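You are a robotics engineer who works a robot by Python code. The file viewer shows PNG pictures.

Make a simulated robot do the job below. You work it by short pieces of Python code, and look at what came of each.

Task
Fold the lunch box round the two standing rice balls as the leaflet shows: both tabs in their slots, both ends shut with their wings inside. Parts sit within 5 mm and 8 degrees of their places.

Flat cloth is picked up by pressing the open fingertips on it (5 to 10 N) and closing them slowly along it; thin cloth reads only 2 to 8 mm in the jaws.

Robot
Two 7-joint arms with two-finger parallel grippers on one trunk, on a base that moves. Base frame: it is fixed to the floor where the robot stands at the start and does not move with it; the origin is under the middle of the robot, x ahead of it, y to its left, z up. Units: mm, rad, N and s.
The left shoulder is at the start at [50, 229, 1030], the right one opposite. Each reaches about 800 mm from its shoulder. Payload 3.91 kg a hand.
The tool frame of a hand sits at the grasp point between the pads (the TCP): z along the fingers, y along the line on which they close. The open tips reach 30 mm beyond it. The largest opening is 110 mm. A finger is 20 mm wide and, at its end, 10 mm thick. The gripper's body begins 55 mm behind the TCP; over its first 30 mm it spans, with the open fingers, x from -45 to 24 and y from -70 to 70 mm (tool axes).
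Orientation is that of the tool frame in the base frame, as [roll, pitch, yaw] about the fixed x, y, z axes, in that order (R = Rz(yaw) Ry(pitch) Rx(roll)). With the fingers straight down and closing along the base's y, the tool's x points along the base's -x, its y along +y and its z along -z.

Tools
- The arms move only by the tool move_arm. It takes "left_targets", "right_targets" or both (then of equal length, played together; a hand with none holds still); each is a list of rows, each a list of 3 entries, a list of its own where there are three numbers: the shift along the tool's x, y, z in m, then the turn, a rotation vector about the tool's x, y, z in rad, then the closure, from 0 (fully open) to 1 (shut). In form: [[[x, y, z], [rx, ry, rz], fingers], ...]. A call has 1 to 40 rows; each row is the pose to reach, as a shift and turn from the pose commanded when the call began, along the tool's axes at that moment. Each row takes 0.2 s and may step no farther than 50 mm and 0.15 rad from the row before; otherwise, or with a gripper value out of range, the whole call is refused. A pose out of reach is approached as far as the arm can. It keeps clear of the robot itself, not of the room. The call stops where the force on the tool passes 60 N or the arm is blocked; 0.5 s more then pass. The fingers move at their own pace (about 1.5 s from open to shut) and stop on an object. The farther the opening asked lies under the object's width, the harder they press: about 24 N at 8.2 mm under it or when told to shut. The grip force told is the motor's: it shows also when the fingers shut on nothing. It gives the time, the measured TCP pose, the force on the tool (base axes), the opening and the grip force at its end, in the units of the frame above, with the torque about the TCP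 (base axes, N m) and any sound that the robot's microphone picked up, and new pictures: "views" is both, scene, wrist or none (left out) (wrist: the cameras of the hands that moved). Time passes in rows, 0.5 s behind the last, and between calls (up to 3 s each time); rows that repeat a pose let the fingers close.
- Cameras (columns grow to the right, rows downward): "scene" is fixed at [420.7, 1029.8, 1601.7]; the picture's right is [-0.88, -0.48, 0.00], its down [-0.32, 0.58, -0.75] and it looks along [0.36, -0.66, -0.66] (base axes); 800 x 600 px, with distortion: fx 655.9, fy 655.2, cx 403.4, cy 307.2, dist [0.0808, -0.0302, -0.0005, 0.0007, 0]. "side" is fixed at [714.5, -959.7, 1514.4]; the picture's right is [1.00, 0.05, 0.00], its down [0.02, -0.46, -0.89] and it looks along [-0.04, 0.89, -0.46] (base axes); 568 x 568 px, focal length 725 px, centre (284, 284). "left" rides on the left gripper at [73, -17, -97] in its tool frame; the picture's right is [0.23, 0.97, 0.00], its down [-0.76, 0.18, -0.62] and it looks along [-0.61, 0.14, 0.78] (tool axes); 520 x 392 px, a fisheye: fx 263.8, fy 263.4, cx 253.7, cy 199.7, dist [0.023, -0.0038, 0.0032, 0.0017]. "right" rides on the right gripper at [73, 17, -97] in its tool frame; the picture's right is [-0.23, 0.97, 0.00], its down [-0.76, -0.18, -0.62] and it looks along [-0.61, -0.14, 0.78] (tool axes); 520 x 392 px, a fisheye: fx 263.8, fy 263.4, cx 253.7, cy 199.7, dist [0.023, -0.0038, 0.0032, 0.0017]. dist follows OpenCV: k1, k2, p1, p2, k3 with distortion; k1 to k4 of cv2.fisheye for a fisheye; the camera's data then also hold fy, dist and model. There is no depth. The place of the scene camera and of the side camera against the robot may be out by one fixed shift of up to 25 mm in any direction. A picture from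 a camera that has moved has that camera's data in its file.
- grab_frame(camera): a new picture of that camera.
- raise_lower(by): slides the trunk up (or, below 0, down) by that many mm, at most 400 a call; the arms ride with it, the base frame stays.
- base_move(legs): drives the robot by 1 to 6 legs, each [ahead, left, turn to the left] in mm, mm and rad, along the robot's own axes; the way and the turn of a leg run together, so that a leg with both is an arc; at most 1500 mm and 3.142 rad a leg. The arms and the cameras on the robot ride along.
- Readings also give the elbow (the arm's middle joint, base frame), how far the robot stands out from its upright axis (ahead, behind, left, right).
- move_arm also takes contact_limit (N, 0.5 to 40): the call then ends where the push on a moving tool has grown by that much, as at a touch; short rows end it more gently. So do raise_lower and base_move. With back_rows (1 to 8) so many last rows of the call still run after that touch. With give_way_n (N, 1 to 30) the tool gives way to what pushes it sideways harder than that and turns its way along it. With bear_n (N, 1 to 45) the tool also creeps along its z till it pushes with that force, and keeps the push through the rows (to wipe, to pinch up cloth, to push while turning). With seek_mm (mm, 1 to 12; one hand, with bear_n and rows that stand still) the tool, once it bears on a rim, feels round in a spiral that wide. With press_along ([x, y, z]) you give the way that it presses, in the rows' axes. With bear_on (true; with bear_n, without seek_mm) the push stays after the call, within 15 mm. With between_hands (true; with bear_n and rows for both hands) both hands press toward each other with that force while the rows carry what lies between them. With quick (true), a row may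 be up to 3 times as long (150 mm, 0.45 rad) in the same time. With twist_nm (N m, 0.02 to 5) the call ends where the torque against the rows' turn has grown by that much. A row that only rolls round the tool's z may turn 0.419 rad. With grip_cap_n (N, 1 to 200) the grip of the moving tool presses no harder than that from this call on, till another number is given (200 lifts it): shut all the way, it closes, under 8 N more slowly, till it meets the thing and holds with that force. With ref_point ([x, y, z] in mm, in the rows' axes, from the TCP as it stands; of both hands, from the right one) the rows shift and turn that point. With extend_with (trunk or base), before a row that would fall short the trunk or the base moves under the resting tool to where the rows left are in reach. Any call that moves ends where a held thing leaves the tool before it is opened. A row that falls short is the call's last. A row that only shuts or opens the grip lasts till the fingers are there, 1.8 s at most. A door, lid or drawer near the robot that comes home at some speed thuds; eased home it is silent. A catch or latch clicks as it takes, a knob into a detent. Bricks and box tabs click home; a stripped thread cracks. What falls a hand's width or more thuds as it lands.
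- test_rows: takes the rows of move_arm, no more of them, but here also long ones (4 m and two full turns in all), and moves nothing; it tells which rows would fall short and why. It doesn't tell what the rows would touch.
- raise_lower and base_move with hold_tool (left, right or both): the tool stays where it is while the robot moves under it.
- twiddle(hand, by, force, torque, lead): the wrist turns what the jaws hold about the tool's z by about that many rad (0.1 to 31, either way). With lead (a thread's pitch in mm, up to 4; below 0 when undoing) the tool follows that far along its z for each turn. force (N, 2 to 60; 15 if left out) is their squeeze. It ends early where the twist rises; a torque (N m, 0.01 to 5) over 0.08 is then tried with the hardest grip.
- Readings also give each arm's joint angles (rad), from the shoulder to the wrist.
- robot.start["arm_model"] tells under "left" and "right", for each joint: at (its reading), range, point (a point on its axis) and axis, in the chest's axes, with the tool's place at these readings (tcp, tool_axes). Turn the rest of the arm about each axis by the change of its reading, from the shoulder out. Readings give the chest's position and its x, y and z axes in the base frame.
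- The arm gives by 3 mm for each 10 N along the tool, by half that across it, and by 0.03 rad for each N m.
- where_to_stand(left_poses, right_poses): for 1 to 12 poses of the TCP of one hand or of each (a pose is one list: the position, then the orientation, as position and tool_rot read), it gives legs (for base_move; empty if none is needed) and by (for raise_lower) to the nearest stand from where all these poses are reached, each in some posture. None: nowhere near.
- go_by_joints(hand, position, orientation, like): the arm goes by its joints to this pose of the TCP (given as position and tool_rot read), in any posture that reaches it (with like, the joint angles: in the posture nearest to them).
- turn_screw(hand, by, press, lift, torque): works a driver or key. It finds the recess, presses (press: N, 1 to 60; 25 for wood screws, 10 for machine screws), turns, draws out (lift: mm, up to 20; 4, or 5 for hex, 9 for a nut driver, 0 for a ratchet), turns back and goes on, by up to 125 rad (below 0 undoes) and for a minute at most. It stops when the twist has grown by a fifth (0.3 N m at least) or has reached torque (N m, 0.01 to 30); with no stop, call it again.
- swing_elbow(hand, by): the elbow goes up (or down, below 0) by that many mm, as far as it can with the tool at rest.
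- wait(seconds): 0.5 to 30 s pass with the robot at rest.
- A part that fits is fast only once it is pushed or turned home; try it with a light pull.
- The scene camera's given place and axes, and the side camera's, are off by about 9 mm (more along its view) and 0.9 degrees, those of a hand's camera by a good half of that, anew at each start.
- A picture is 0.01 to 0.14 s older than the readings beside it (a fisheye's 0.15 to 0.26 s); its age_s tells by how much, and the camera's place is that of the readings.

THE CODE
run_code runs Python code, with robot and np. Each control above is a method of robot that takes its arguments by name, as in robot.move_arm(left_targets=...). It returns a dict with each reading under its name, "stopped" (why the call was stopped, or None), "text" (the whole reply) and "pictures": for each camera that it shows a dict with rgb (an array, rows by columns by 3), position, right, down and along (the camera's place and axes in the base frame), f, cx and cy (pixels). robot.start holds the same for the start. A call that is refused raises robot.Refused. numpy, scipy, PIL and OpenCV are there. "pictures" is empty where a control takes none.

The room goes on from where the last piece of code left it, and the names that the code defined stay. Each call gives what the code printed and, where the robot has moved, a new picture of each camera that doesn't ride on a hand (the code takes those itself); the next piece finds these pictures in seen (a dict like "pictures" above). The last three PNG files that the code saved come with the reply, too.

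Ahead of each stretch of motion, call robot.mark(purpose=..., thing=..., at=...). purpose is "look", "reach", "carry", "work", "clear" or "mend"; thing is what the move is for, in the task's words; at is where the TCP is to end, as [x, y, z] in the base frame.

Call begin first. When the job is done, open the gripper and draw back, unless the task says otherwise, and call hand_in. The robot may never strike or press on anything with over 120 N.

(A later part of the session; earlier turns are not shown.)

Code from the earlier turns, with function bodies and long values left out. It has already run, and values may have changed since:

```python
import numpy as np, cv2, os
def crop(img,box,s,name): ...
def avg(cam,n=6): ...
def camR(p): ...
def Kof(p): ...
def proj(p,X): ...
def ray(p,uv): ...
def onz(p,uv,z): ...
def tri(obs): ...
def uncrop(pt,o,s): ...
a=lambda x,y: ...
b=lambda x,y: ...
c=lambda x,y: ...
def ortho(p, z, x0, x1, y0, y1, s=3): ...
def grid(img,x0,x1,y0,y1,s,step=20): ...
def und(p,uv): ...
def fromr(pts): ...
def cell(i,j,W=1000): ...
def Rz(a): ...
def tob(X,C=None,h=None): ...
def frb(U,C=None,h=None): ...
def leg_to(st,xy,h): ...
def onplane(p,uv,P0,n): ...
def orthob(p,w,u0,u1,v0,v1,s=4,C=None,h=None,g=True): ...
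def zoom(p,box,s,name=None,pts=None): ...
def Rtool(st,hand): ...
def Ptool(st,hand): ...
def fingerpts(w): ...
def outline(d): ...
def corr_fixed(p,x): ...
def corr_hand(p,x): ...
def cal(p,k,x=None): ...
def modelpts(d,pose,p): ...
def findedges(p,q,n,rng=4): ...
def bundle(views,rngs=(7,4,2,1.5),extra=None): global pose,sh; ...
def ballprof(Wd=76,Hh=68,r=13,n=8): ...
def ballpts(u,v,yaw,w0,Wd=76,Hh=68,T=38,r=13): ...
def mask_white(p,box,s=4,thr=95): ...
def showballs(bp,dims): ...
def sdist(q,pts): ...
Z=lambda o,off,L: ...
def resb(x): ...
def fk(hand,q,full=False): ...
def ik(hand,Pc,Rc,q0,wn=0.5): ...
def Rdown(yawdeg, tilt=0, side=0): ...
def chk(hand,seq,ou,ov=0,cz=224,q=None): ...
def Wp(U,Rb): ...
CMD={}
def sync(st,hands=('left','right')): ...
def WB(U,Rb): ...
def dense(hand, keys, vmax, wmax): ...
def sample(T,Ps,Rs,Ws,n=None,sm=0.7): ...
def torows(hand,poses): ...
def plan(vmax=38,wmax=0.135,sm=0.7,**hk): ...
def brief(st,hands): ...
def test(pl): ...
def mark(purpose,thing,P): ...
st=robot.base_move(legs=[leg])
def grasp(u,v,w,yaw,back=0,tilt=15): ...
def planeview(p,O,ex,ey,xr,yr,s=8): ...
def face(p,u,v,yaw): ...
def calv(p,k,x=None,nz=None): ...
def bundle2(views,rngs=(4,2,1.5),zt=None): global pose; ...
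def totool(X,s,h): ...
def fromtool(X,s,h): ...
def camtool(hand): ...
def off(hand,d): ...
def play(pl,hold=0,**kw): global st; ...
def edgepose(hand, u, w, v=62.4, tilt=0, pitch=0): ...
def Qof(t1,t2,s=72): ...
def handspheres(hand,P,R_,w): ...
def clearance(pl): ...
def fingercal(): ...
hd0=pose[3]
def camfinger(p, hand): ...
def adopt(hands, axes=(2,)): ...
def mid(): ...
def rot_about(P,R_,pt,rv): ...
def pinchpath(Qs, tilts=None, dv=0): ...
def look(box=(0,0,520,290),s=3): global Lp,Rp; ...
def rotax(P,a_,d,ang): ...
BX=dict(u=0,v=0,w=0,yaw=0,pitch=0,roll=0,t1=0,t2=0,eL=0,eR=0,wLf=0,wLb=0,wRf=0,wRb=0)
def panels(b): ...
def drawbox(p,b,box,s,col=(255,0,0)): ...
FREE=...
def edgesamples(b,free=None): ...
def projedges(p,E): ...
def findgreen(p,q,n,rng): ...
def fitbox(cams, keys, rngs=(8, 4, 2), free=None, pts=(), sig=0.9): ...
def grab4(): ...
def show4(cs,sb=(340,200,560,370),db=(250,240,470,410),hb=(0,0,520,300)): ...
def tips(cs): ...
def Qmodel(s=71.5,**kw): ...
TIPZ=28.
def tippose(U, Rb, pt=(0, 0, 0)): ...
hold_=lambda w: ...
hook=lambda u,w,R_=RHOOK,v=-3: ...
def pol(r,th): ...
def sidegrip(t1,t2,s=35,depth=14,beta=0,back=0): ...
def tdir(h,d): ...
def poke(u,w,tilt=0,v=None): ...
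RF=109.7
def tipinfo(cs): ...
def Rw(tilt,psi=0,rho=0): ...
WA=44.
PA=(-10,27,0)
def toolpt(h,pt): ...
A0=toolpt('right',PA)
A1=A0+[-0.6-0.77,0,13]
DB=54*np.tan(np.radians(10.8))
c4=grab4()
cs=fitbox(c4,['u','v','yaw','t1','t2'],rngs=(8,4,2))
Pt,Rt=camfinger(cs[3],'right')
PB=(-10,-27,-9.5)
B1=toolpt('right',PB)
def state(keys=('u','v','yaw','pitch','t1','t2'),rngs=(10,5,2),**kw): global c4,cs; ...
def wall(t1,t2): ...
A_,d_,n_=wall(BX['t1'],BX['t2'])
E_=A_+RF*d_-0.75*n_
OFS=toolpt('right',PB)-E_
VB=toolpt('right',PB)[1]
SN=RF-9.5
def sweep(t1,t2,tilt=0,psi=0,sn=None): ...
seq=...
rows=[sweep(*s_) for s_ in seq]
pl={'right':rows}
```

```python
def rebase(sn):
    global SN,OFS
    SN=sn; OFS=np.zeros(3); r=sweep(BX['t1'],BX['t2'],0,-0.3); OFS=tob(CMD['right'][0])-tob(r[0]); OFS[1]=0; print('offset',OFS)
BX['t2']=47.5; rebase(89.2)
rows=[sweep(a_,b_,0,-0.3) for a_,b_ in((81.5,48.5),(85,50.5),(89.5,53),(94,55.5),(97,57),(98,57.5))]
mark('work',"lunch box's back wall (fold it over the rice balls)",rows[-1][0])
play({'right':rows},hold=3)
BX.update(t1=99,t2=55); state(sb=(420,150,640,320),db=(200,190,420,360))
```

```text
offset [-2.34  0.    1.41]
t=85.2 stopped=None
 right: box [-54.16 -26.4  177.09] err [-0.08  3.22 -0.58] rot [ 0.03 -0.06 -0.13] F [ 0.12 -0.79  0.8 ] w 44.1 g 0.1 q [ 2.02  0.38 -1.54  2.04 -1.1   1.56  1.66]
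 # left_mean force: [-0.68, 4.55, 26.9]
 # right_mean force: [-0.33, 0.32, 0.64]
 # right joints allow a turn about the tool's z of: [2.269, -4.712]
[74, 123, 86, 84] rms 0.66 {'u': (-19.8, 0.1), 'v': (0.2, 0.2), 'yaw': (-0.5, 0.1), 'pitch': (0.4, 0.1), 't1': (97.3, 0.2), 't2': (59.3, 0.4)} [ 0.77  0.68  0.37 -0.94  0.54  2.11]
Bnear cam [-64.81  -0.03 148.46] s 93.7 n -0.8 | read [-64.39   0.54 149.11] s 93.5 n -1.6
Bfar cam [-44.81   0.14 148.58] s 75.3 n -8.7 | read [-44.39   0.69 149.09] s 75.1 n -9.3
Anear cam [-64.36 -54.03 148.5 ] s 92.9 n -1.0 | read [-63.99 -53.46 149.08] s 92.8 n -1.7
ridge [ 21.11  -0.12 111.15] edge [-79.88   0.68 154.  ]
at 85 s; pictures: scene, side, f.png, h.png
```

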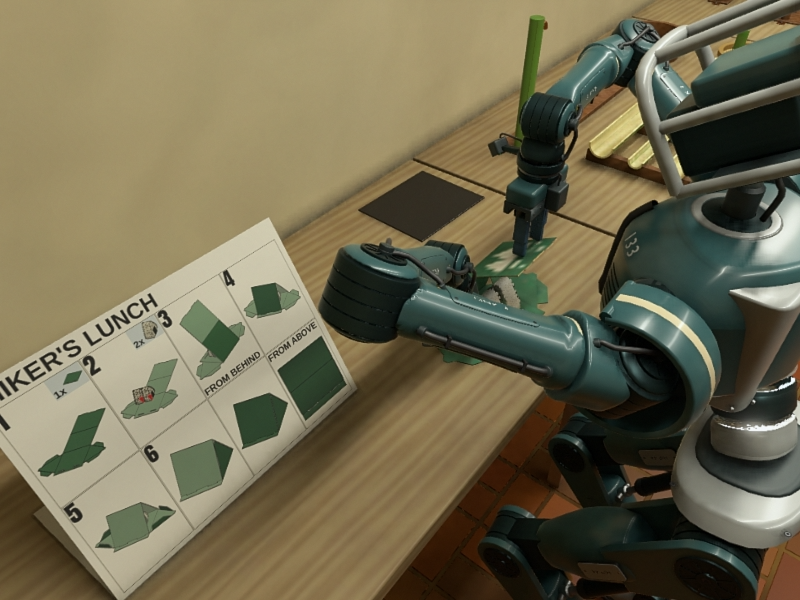

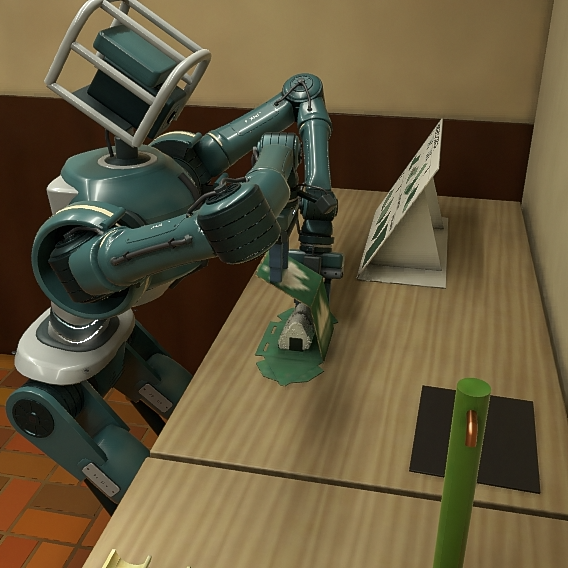

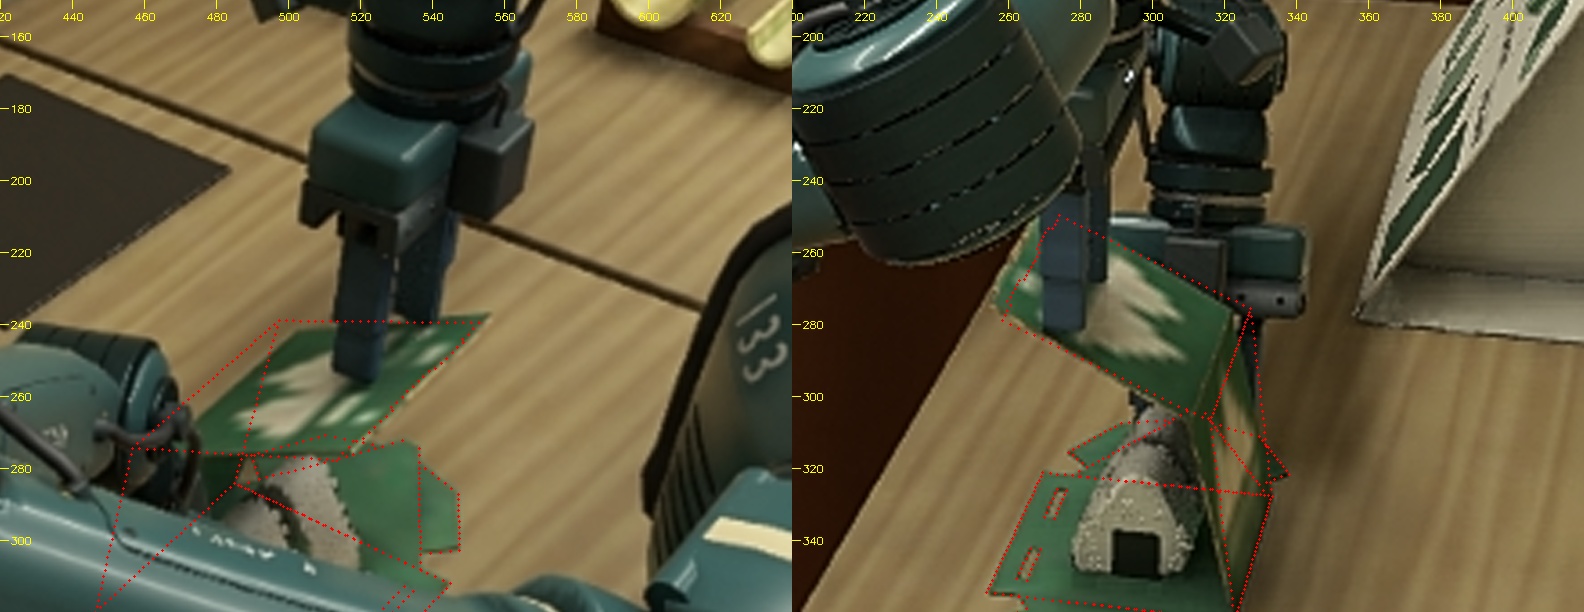

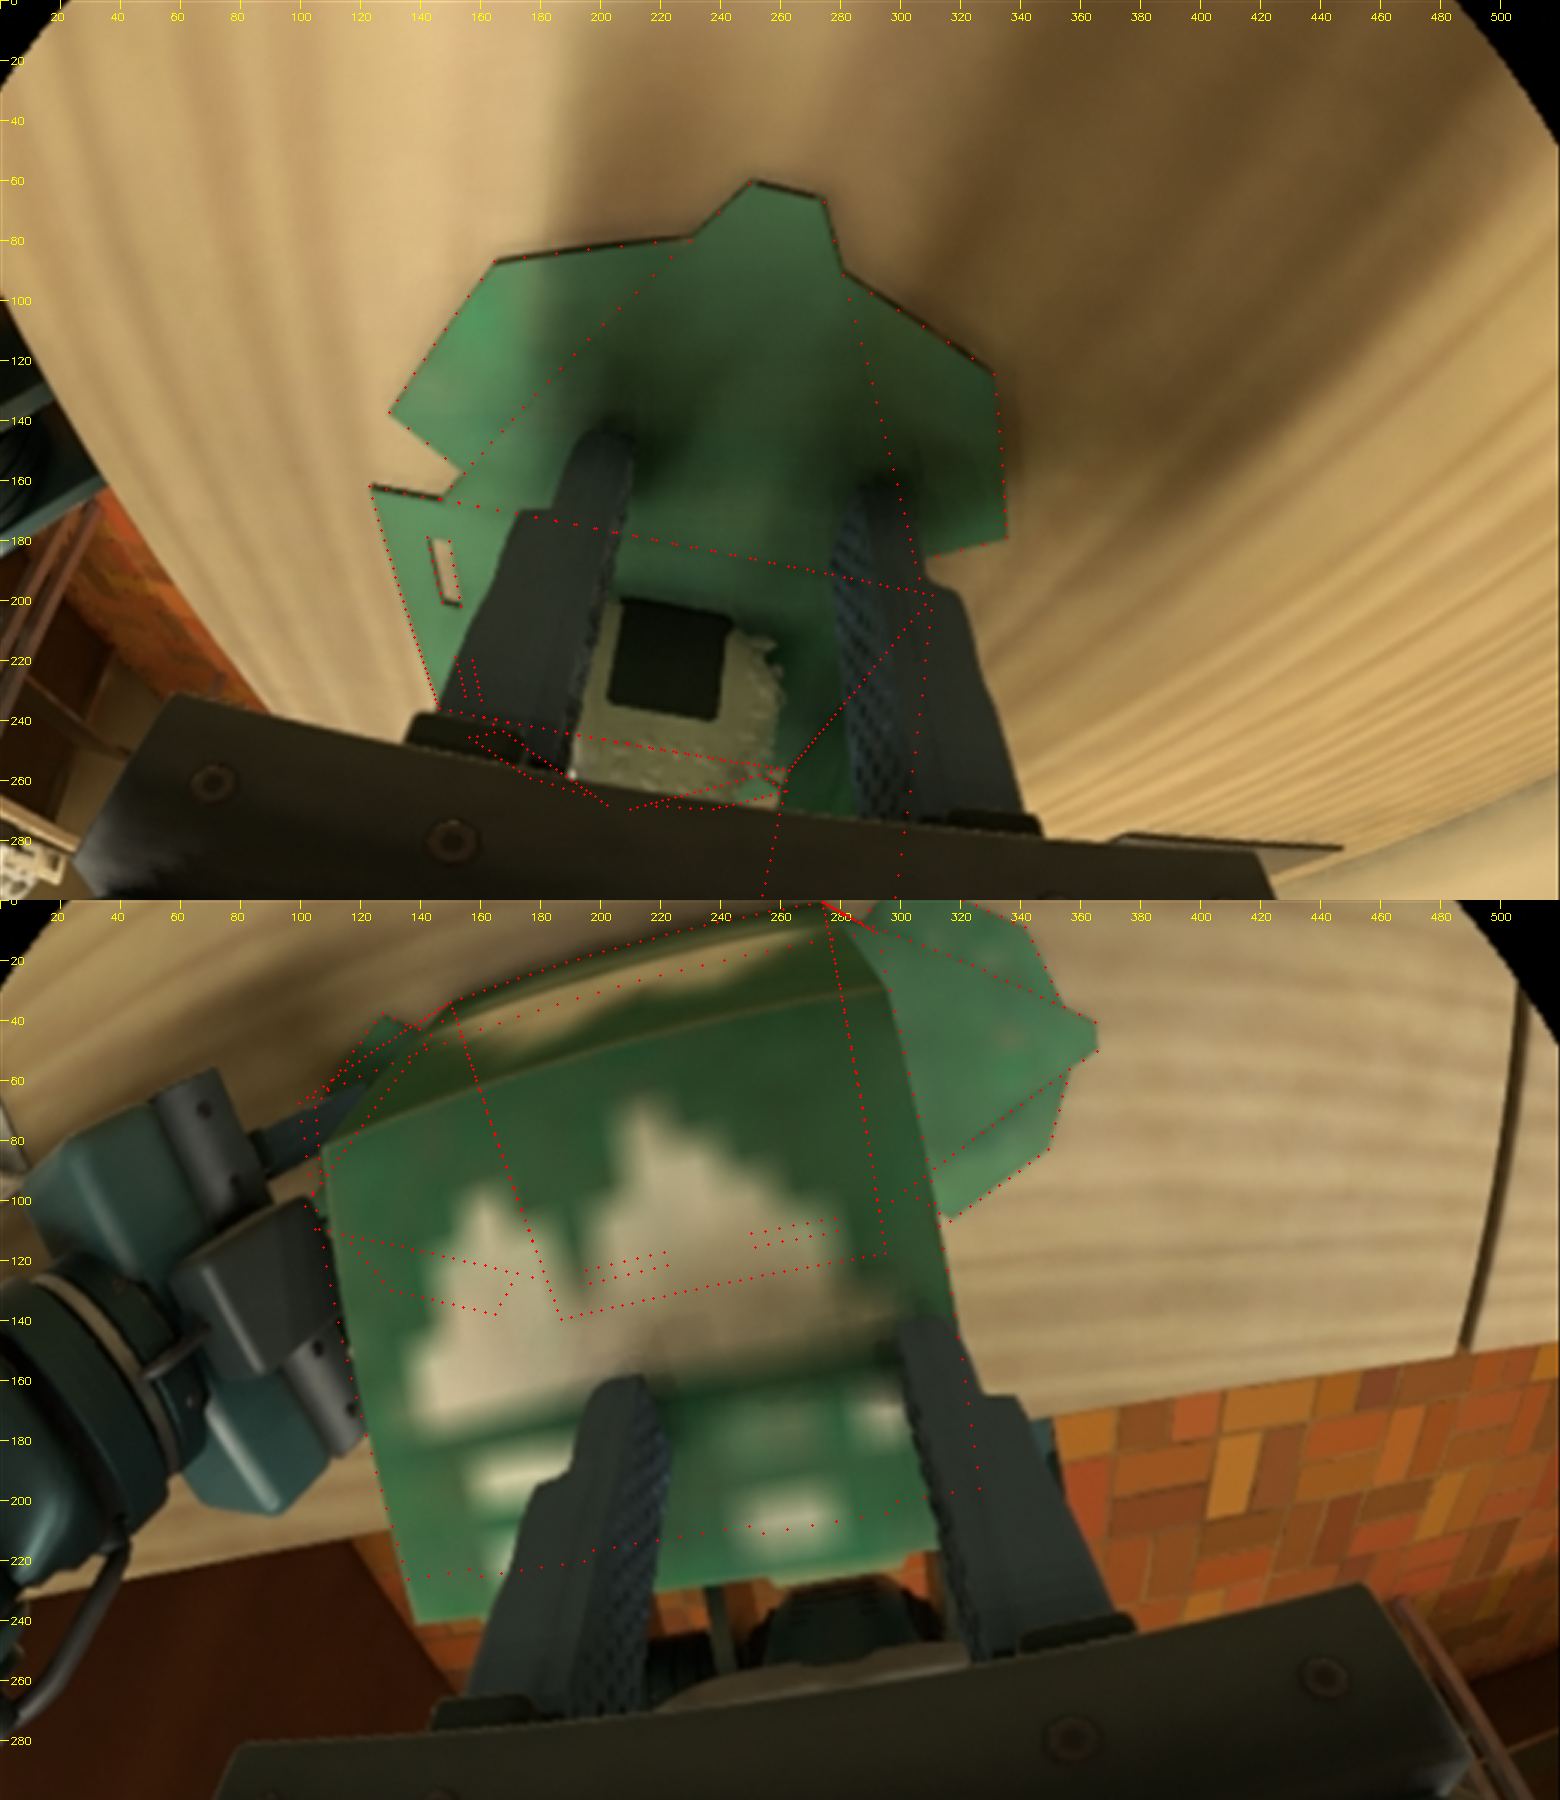

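```python
def tipsinfo(cs):
    Pt,Rt=camfinger(cs[3],'right'); A_,d,nn=wall(BX['t1'],BX['t2'])
    for nm,pt in(('Bnear',(-10,-27)),('Bfar',(10,-27))):
        T1=tob(Pt+Rt@[*pt,30]); T2=tob(fromtool([*pt,TIPZ],st,'right'))
        print(nm,'cam',T1,'s %.1f n %.1f'%((T1-A_)@d,(T1-A_)@nn),'| read',T2,'s %.1f n %.1f'%((T2-A_)@d,(T2-A_)@nn))
    print('ridge',A_,'edge',A_+RF*d)
BX.update(t1=104,t2=48)
cs=fitbox(c4,['u','v','yaw','pitch','t1','t2'],rngs=(2,2),pts=[(3,'front',0,(108,84)),(3,'front',11,(296,29)),(3,'front',1,(139,241.5)),(1,'front',10,(255,275.3)),(0,'front',10,(556,237)),(0,'front',1,(518.5,275.8))])
show4(cs,sb=(420,150,640,320),db=(200,190,420,360)); tipsinfo(cs)
```

```text
[76, 128, 84, 83] rms 0.39 {'u': (-19.6, 0.1), 'v': (0.1, 0.2), 'yaw': (-0.4, 0.1), 'pitch': (0.5, 0.1), 't1': (102.4, 0.2), 't2': (48.7, 0.3)} [ 0.47  0.86  0.3  -2.03 -2.19 -0.  ]
Bnear cam [-62.59   0.24 149.31] s 83.8 n 0.3 | read [-64.39   0.54 149.11] s 85.3 n 1.3
Bfar cam [-42.59   0.4  149.21] s 66.2 n -9.2 | read [-44.39   0.69 149.09] s 67.7 n -8.2
ridge [ 11.28  -0.07 109.73] edge [-85.25   0.59 161.84]
at 85 s; pictures: f.png, h.png
```

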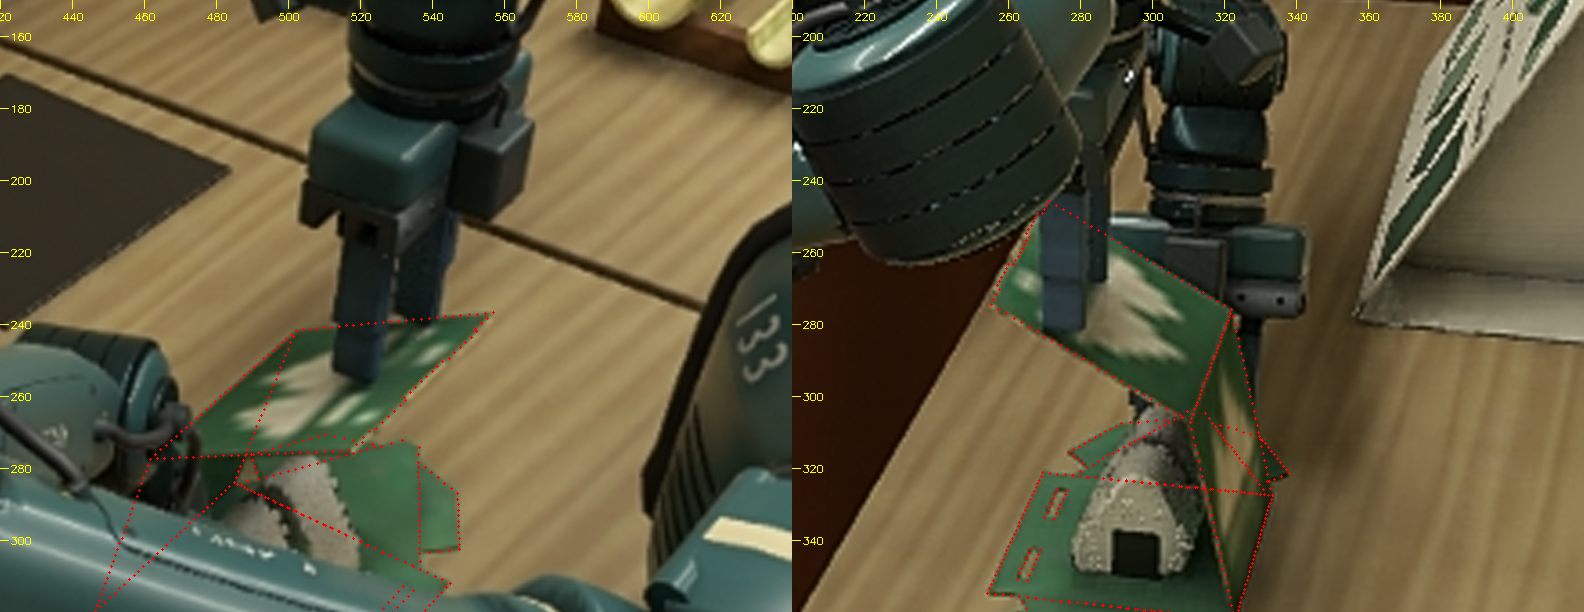

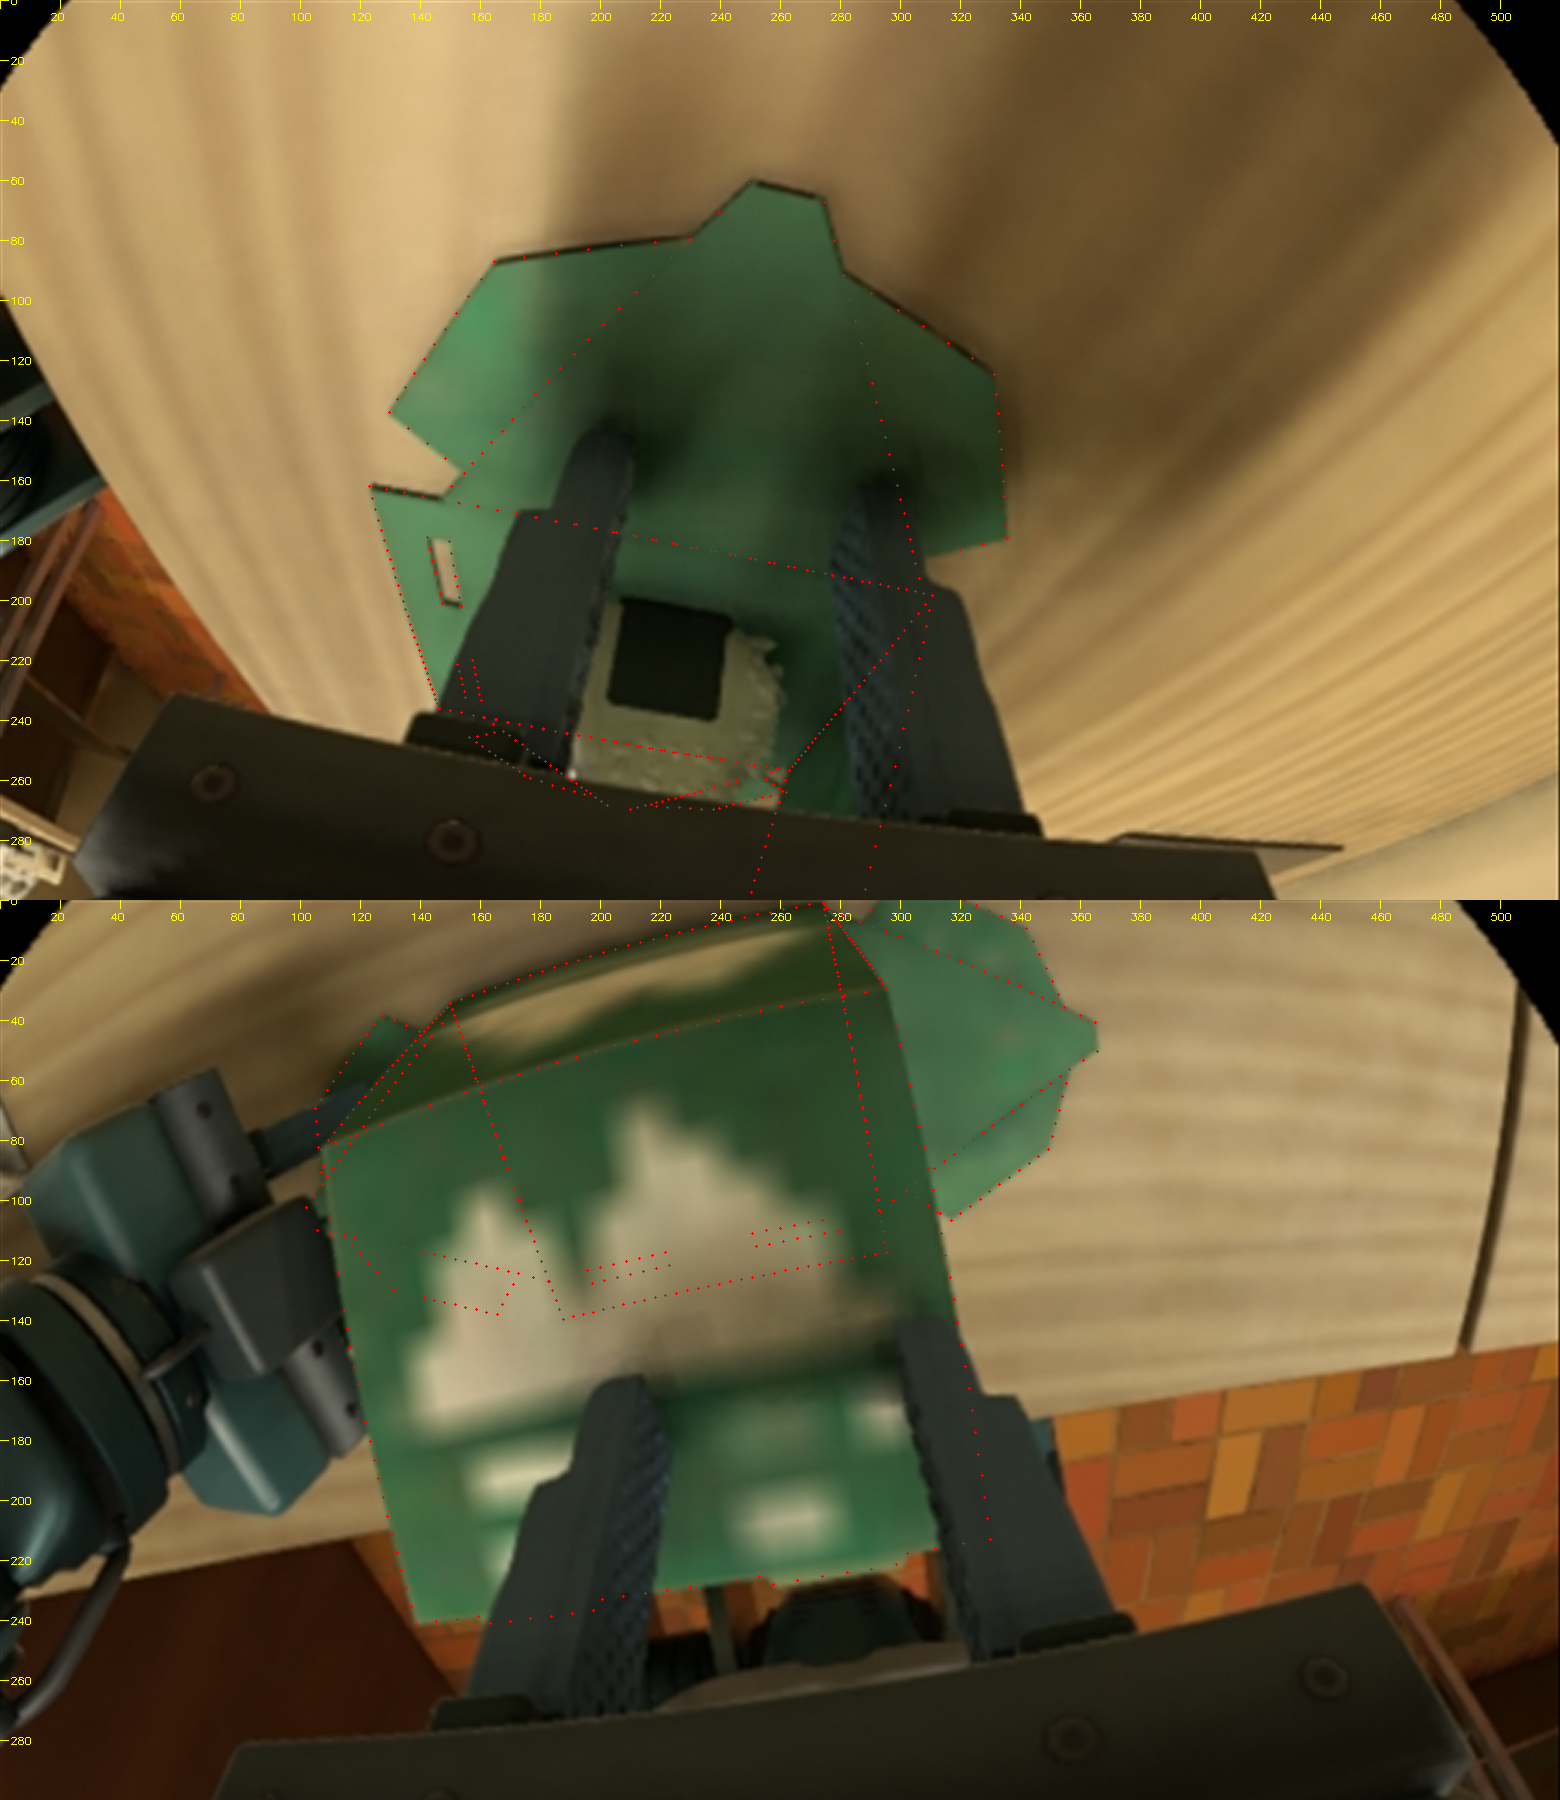

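```python
rebase(84.5)
rows=[sweep(102.4,b_,0,-0.3,sn=s_) for b_,s_ in((46.5,86),(43.5,92),(41.5,101),(41,109.7))]
P,Rr,_=rows[-1]; rows+=[(P+Rz(hd0)@[-d,0,0],Rr,WA) for d in (6,9)]
mark('work',"lunch box's front wall (take it by its edge)",rows[-1][0])
play({'right':rows},hold=1)
BX.update(t1=103,t2=40)
c4=grab4(); cs=fitbox(c4,['u','v','yaw','pitch','t1','t2'],rngs=(6,3,2)); show4(cs,sb=(420,150,640,320),db=(200,190,420,360)); tipsinfo(cs)
```

```text
offset [-1.5   0.   -0.86]
t=86.7 stopped=None
 right: box [-76.61 -27.17 201.79] err [ 0.69  2.46 -0.25] rot [-0.09 -0.06 -0.13] F [ 0.19 -0.58  0.  ] w 44.1 g 0.0 q [ 2.08  0.38 -1.48  2.07 -1.02  1.58  1.71]
 # right joints allow a turn about the tool's z of: [2.094, -4.887]
[73, 131, 83, 64] rms 0.7 {'u': (-19.7, 0.1), 'v': (0.3, 0.2), 'yaw': (-0.5, 0.1), 'pitch': (0.4, 0.1), 't1': (99.7, 0.3), 't2': (49.9, 0.5)} [ 1.21  0.69  0.35 -2.26 -0.79  1.21]
Bnear cam [-87.01   0.69 172.86] s 120.9 n -2.3 | read [-86.84  -0.29 173.75] s 121.2 n -3.1
Bfar cam [-67.01   0.79 172.98] s 103.7 n -12.4 | read [-66.84  -0.14 173.73] s 103.9 n -13.1
ridge [ 16.59  -0.03 110.44] edge [-78.42   0.88 165.28]
at 87 s; pictures: scene, side, f.png, h.png
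```

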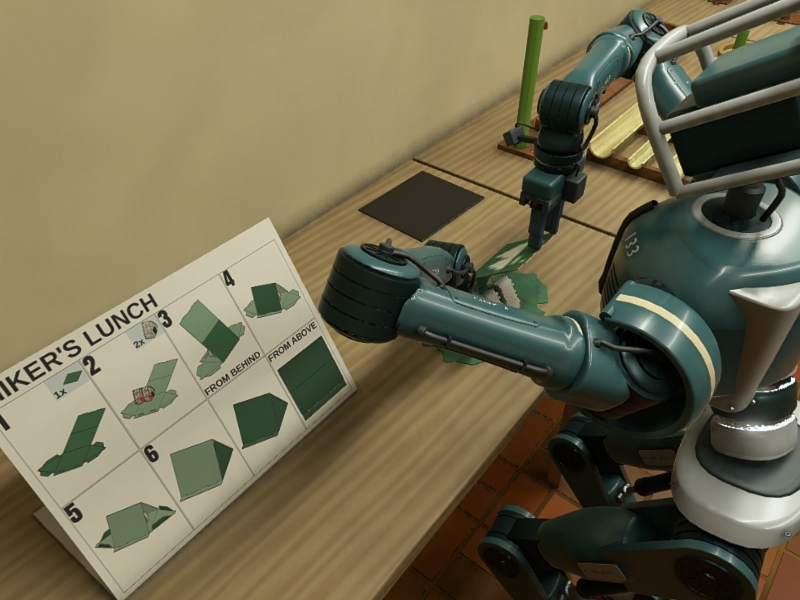

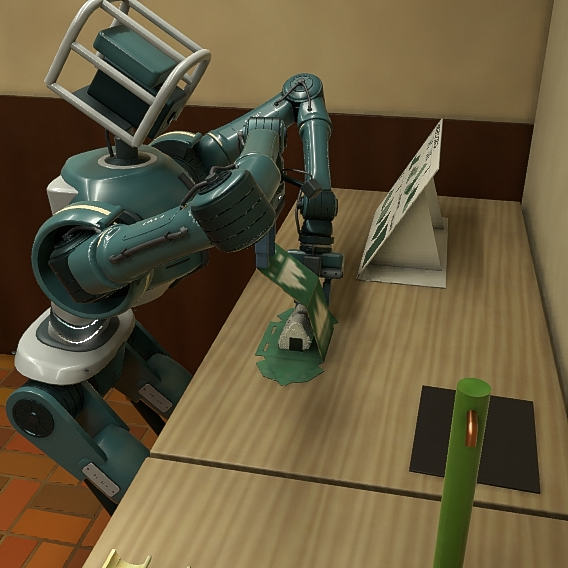

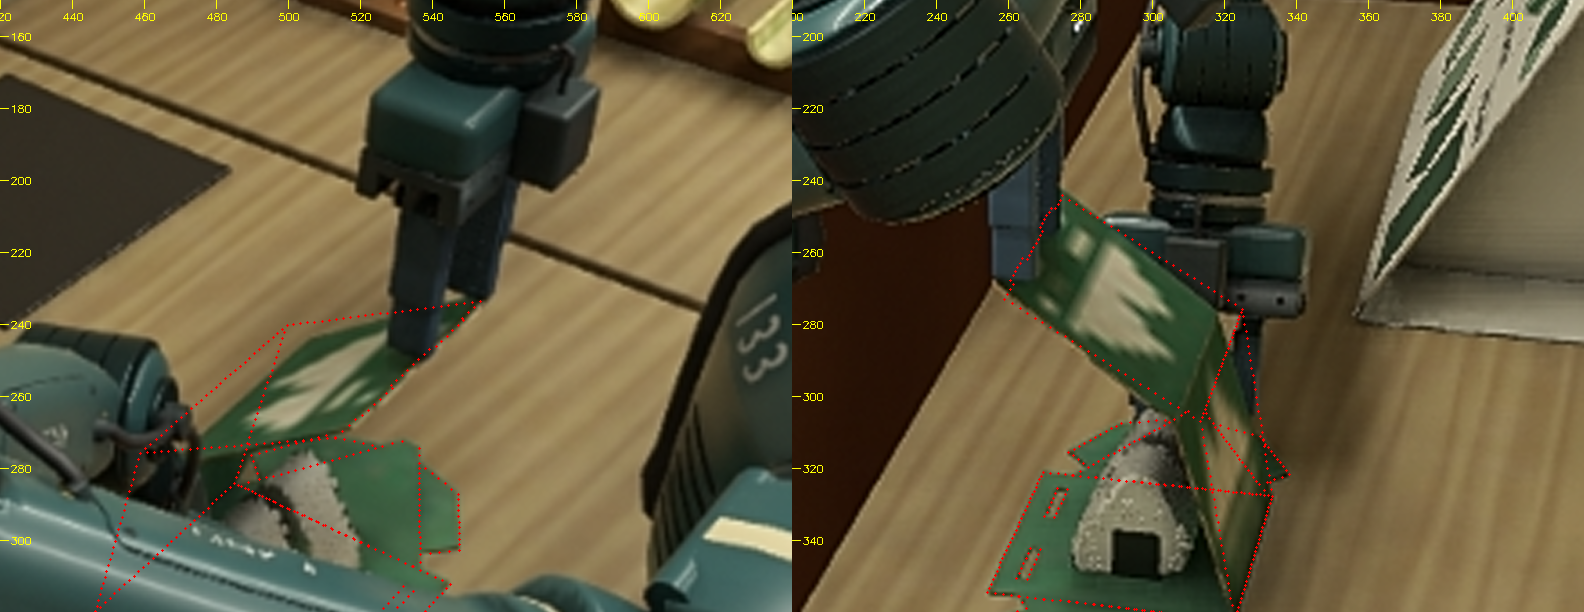

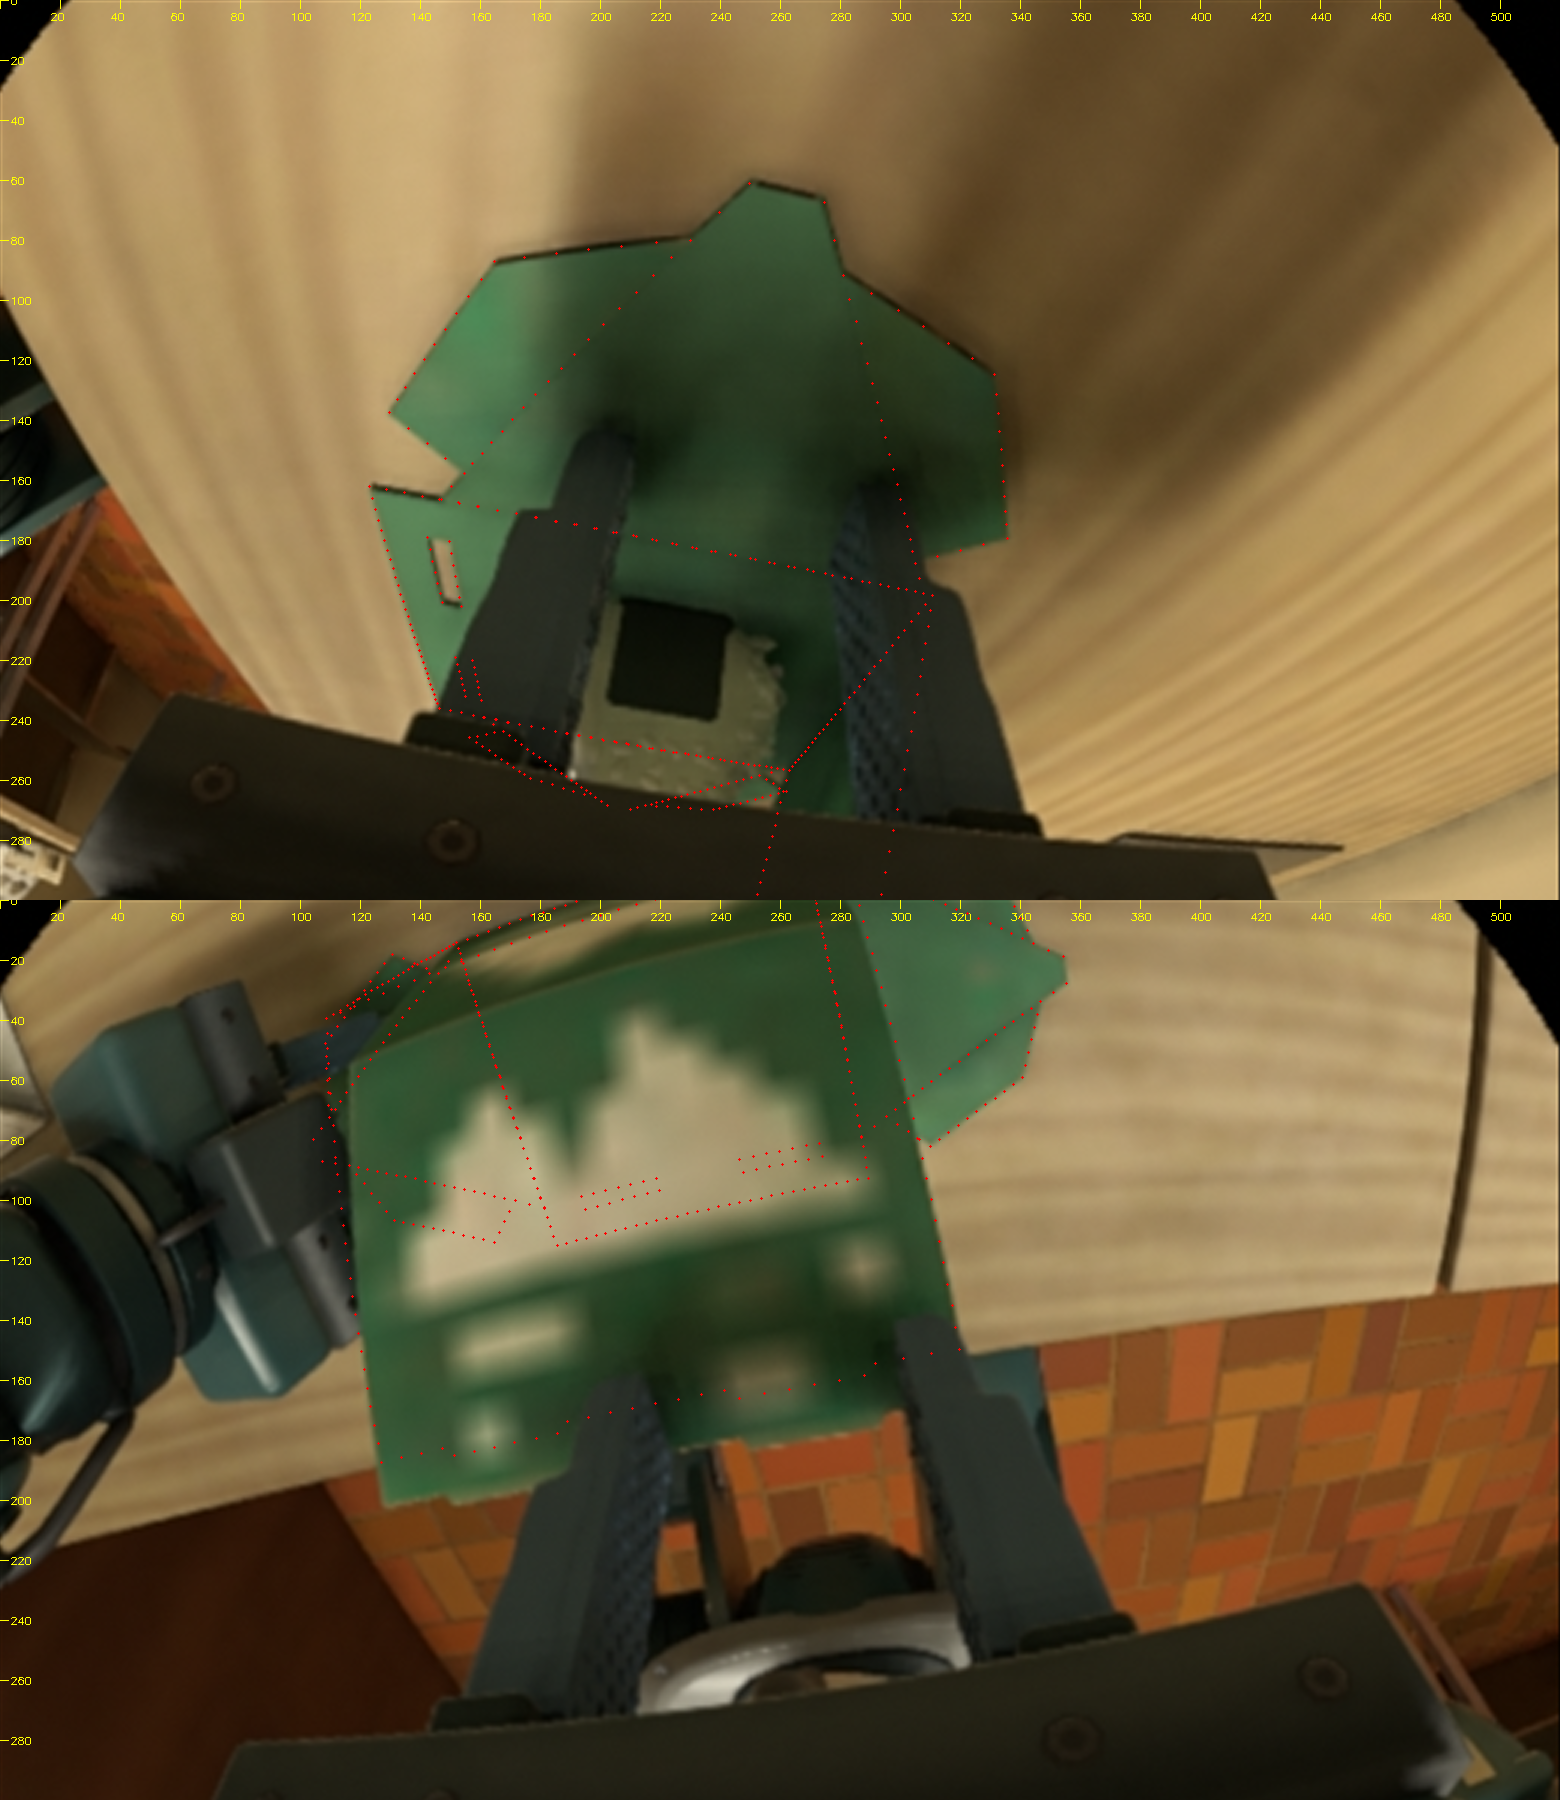

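```python
BASEFREE={k:v for k,v in FREE.items() if k not in('back','front')}
BX.update(t1=107,t2=36)
cs=fitbox(c4,['t1','t2'],rngs=(2,2),free=BASEFREE,pts=[(3,'front',0,(116.5,55)),(3,'front',11,(286,5)),(3,'front',1,(128.5,202)),(1,'front',10,(255.7,268)),(0,'front',1,(517,269.5))])
show4(cs,sb=(420,150,640,320),db=(200,190,420,360)); tipsinfo(cs)
```

```text
[49, 103, 82, 35] rms 0.36 {'t1': (106.3, 0.2), 't2': (36.9, 0.4)} [ 1.23  0.69  0.36 -3.14 -2.39  0.06]
Bnear cam [-85.75   1.05 173.31] s 111.4 n 0.4 | read [-86.84  -0.29 173.75] s 112.6 n 0.7
Bfar cam [-65.75   1.15 173.29] s 95.3 n -11.4 | read [-66.84  -0.14 173.73] s 96.5 n -11.1
ridge [  4.16   0.09 107.48] edge [-84.09   0.94 172.62]
at 87 s; pictures: f.png, h.png
```

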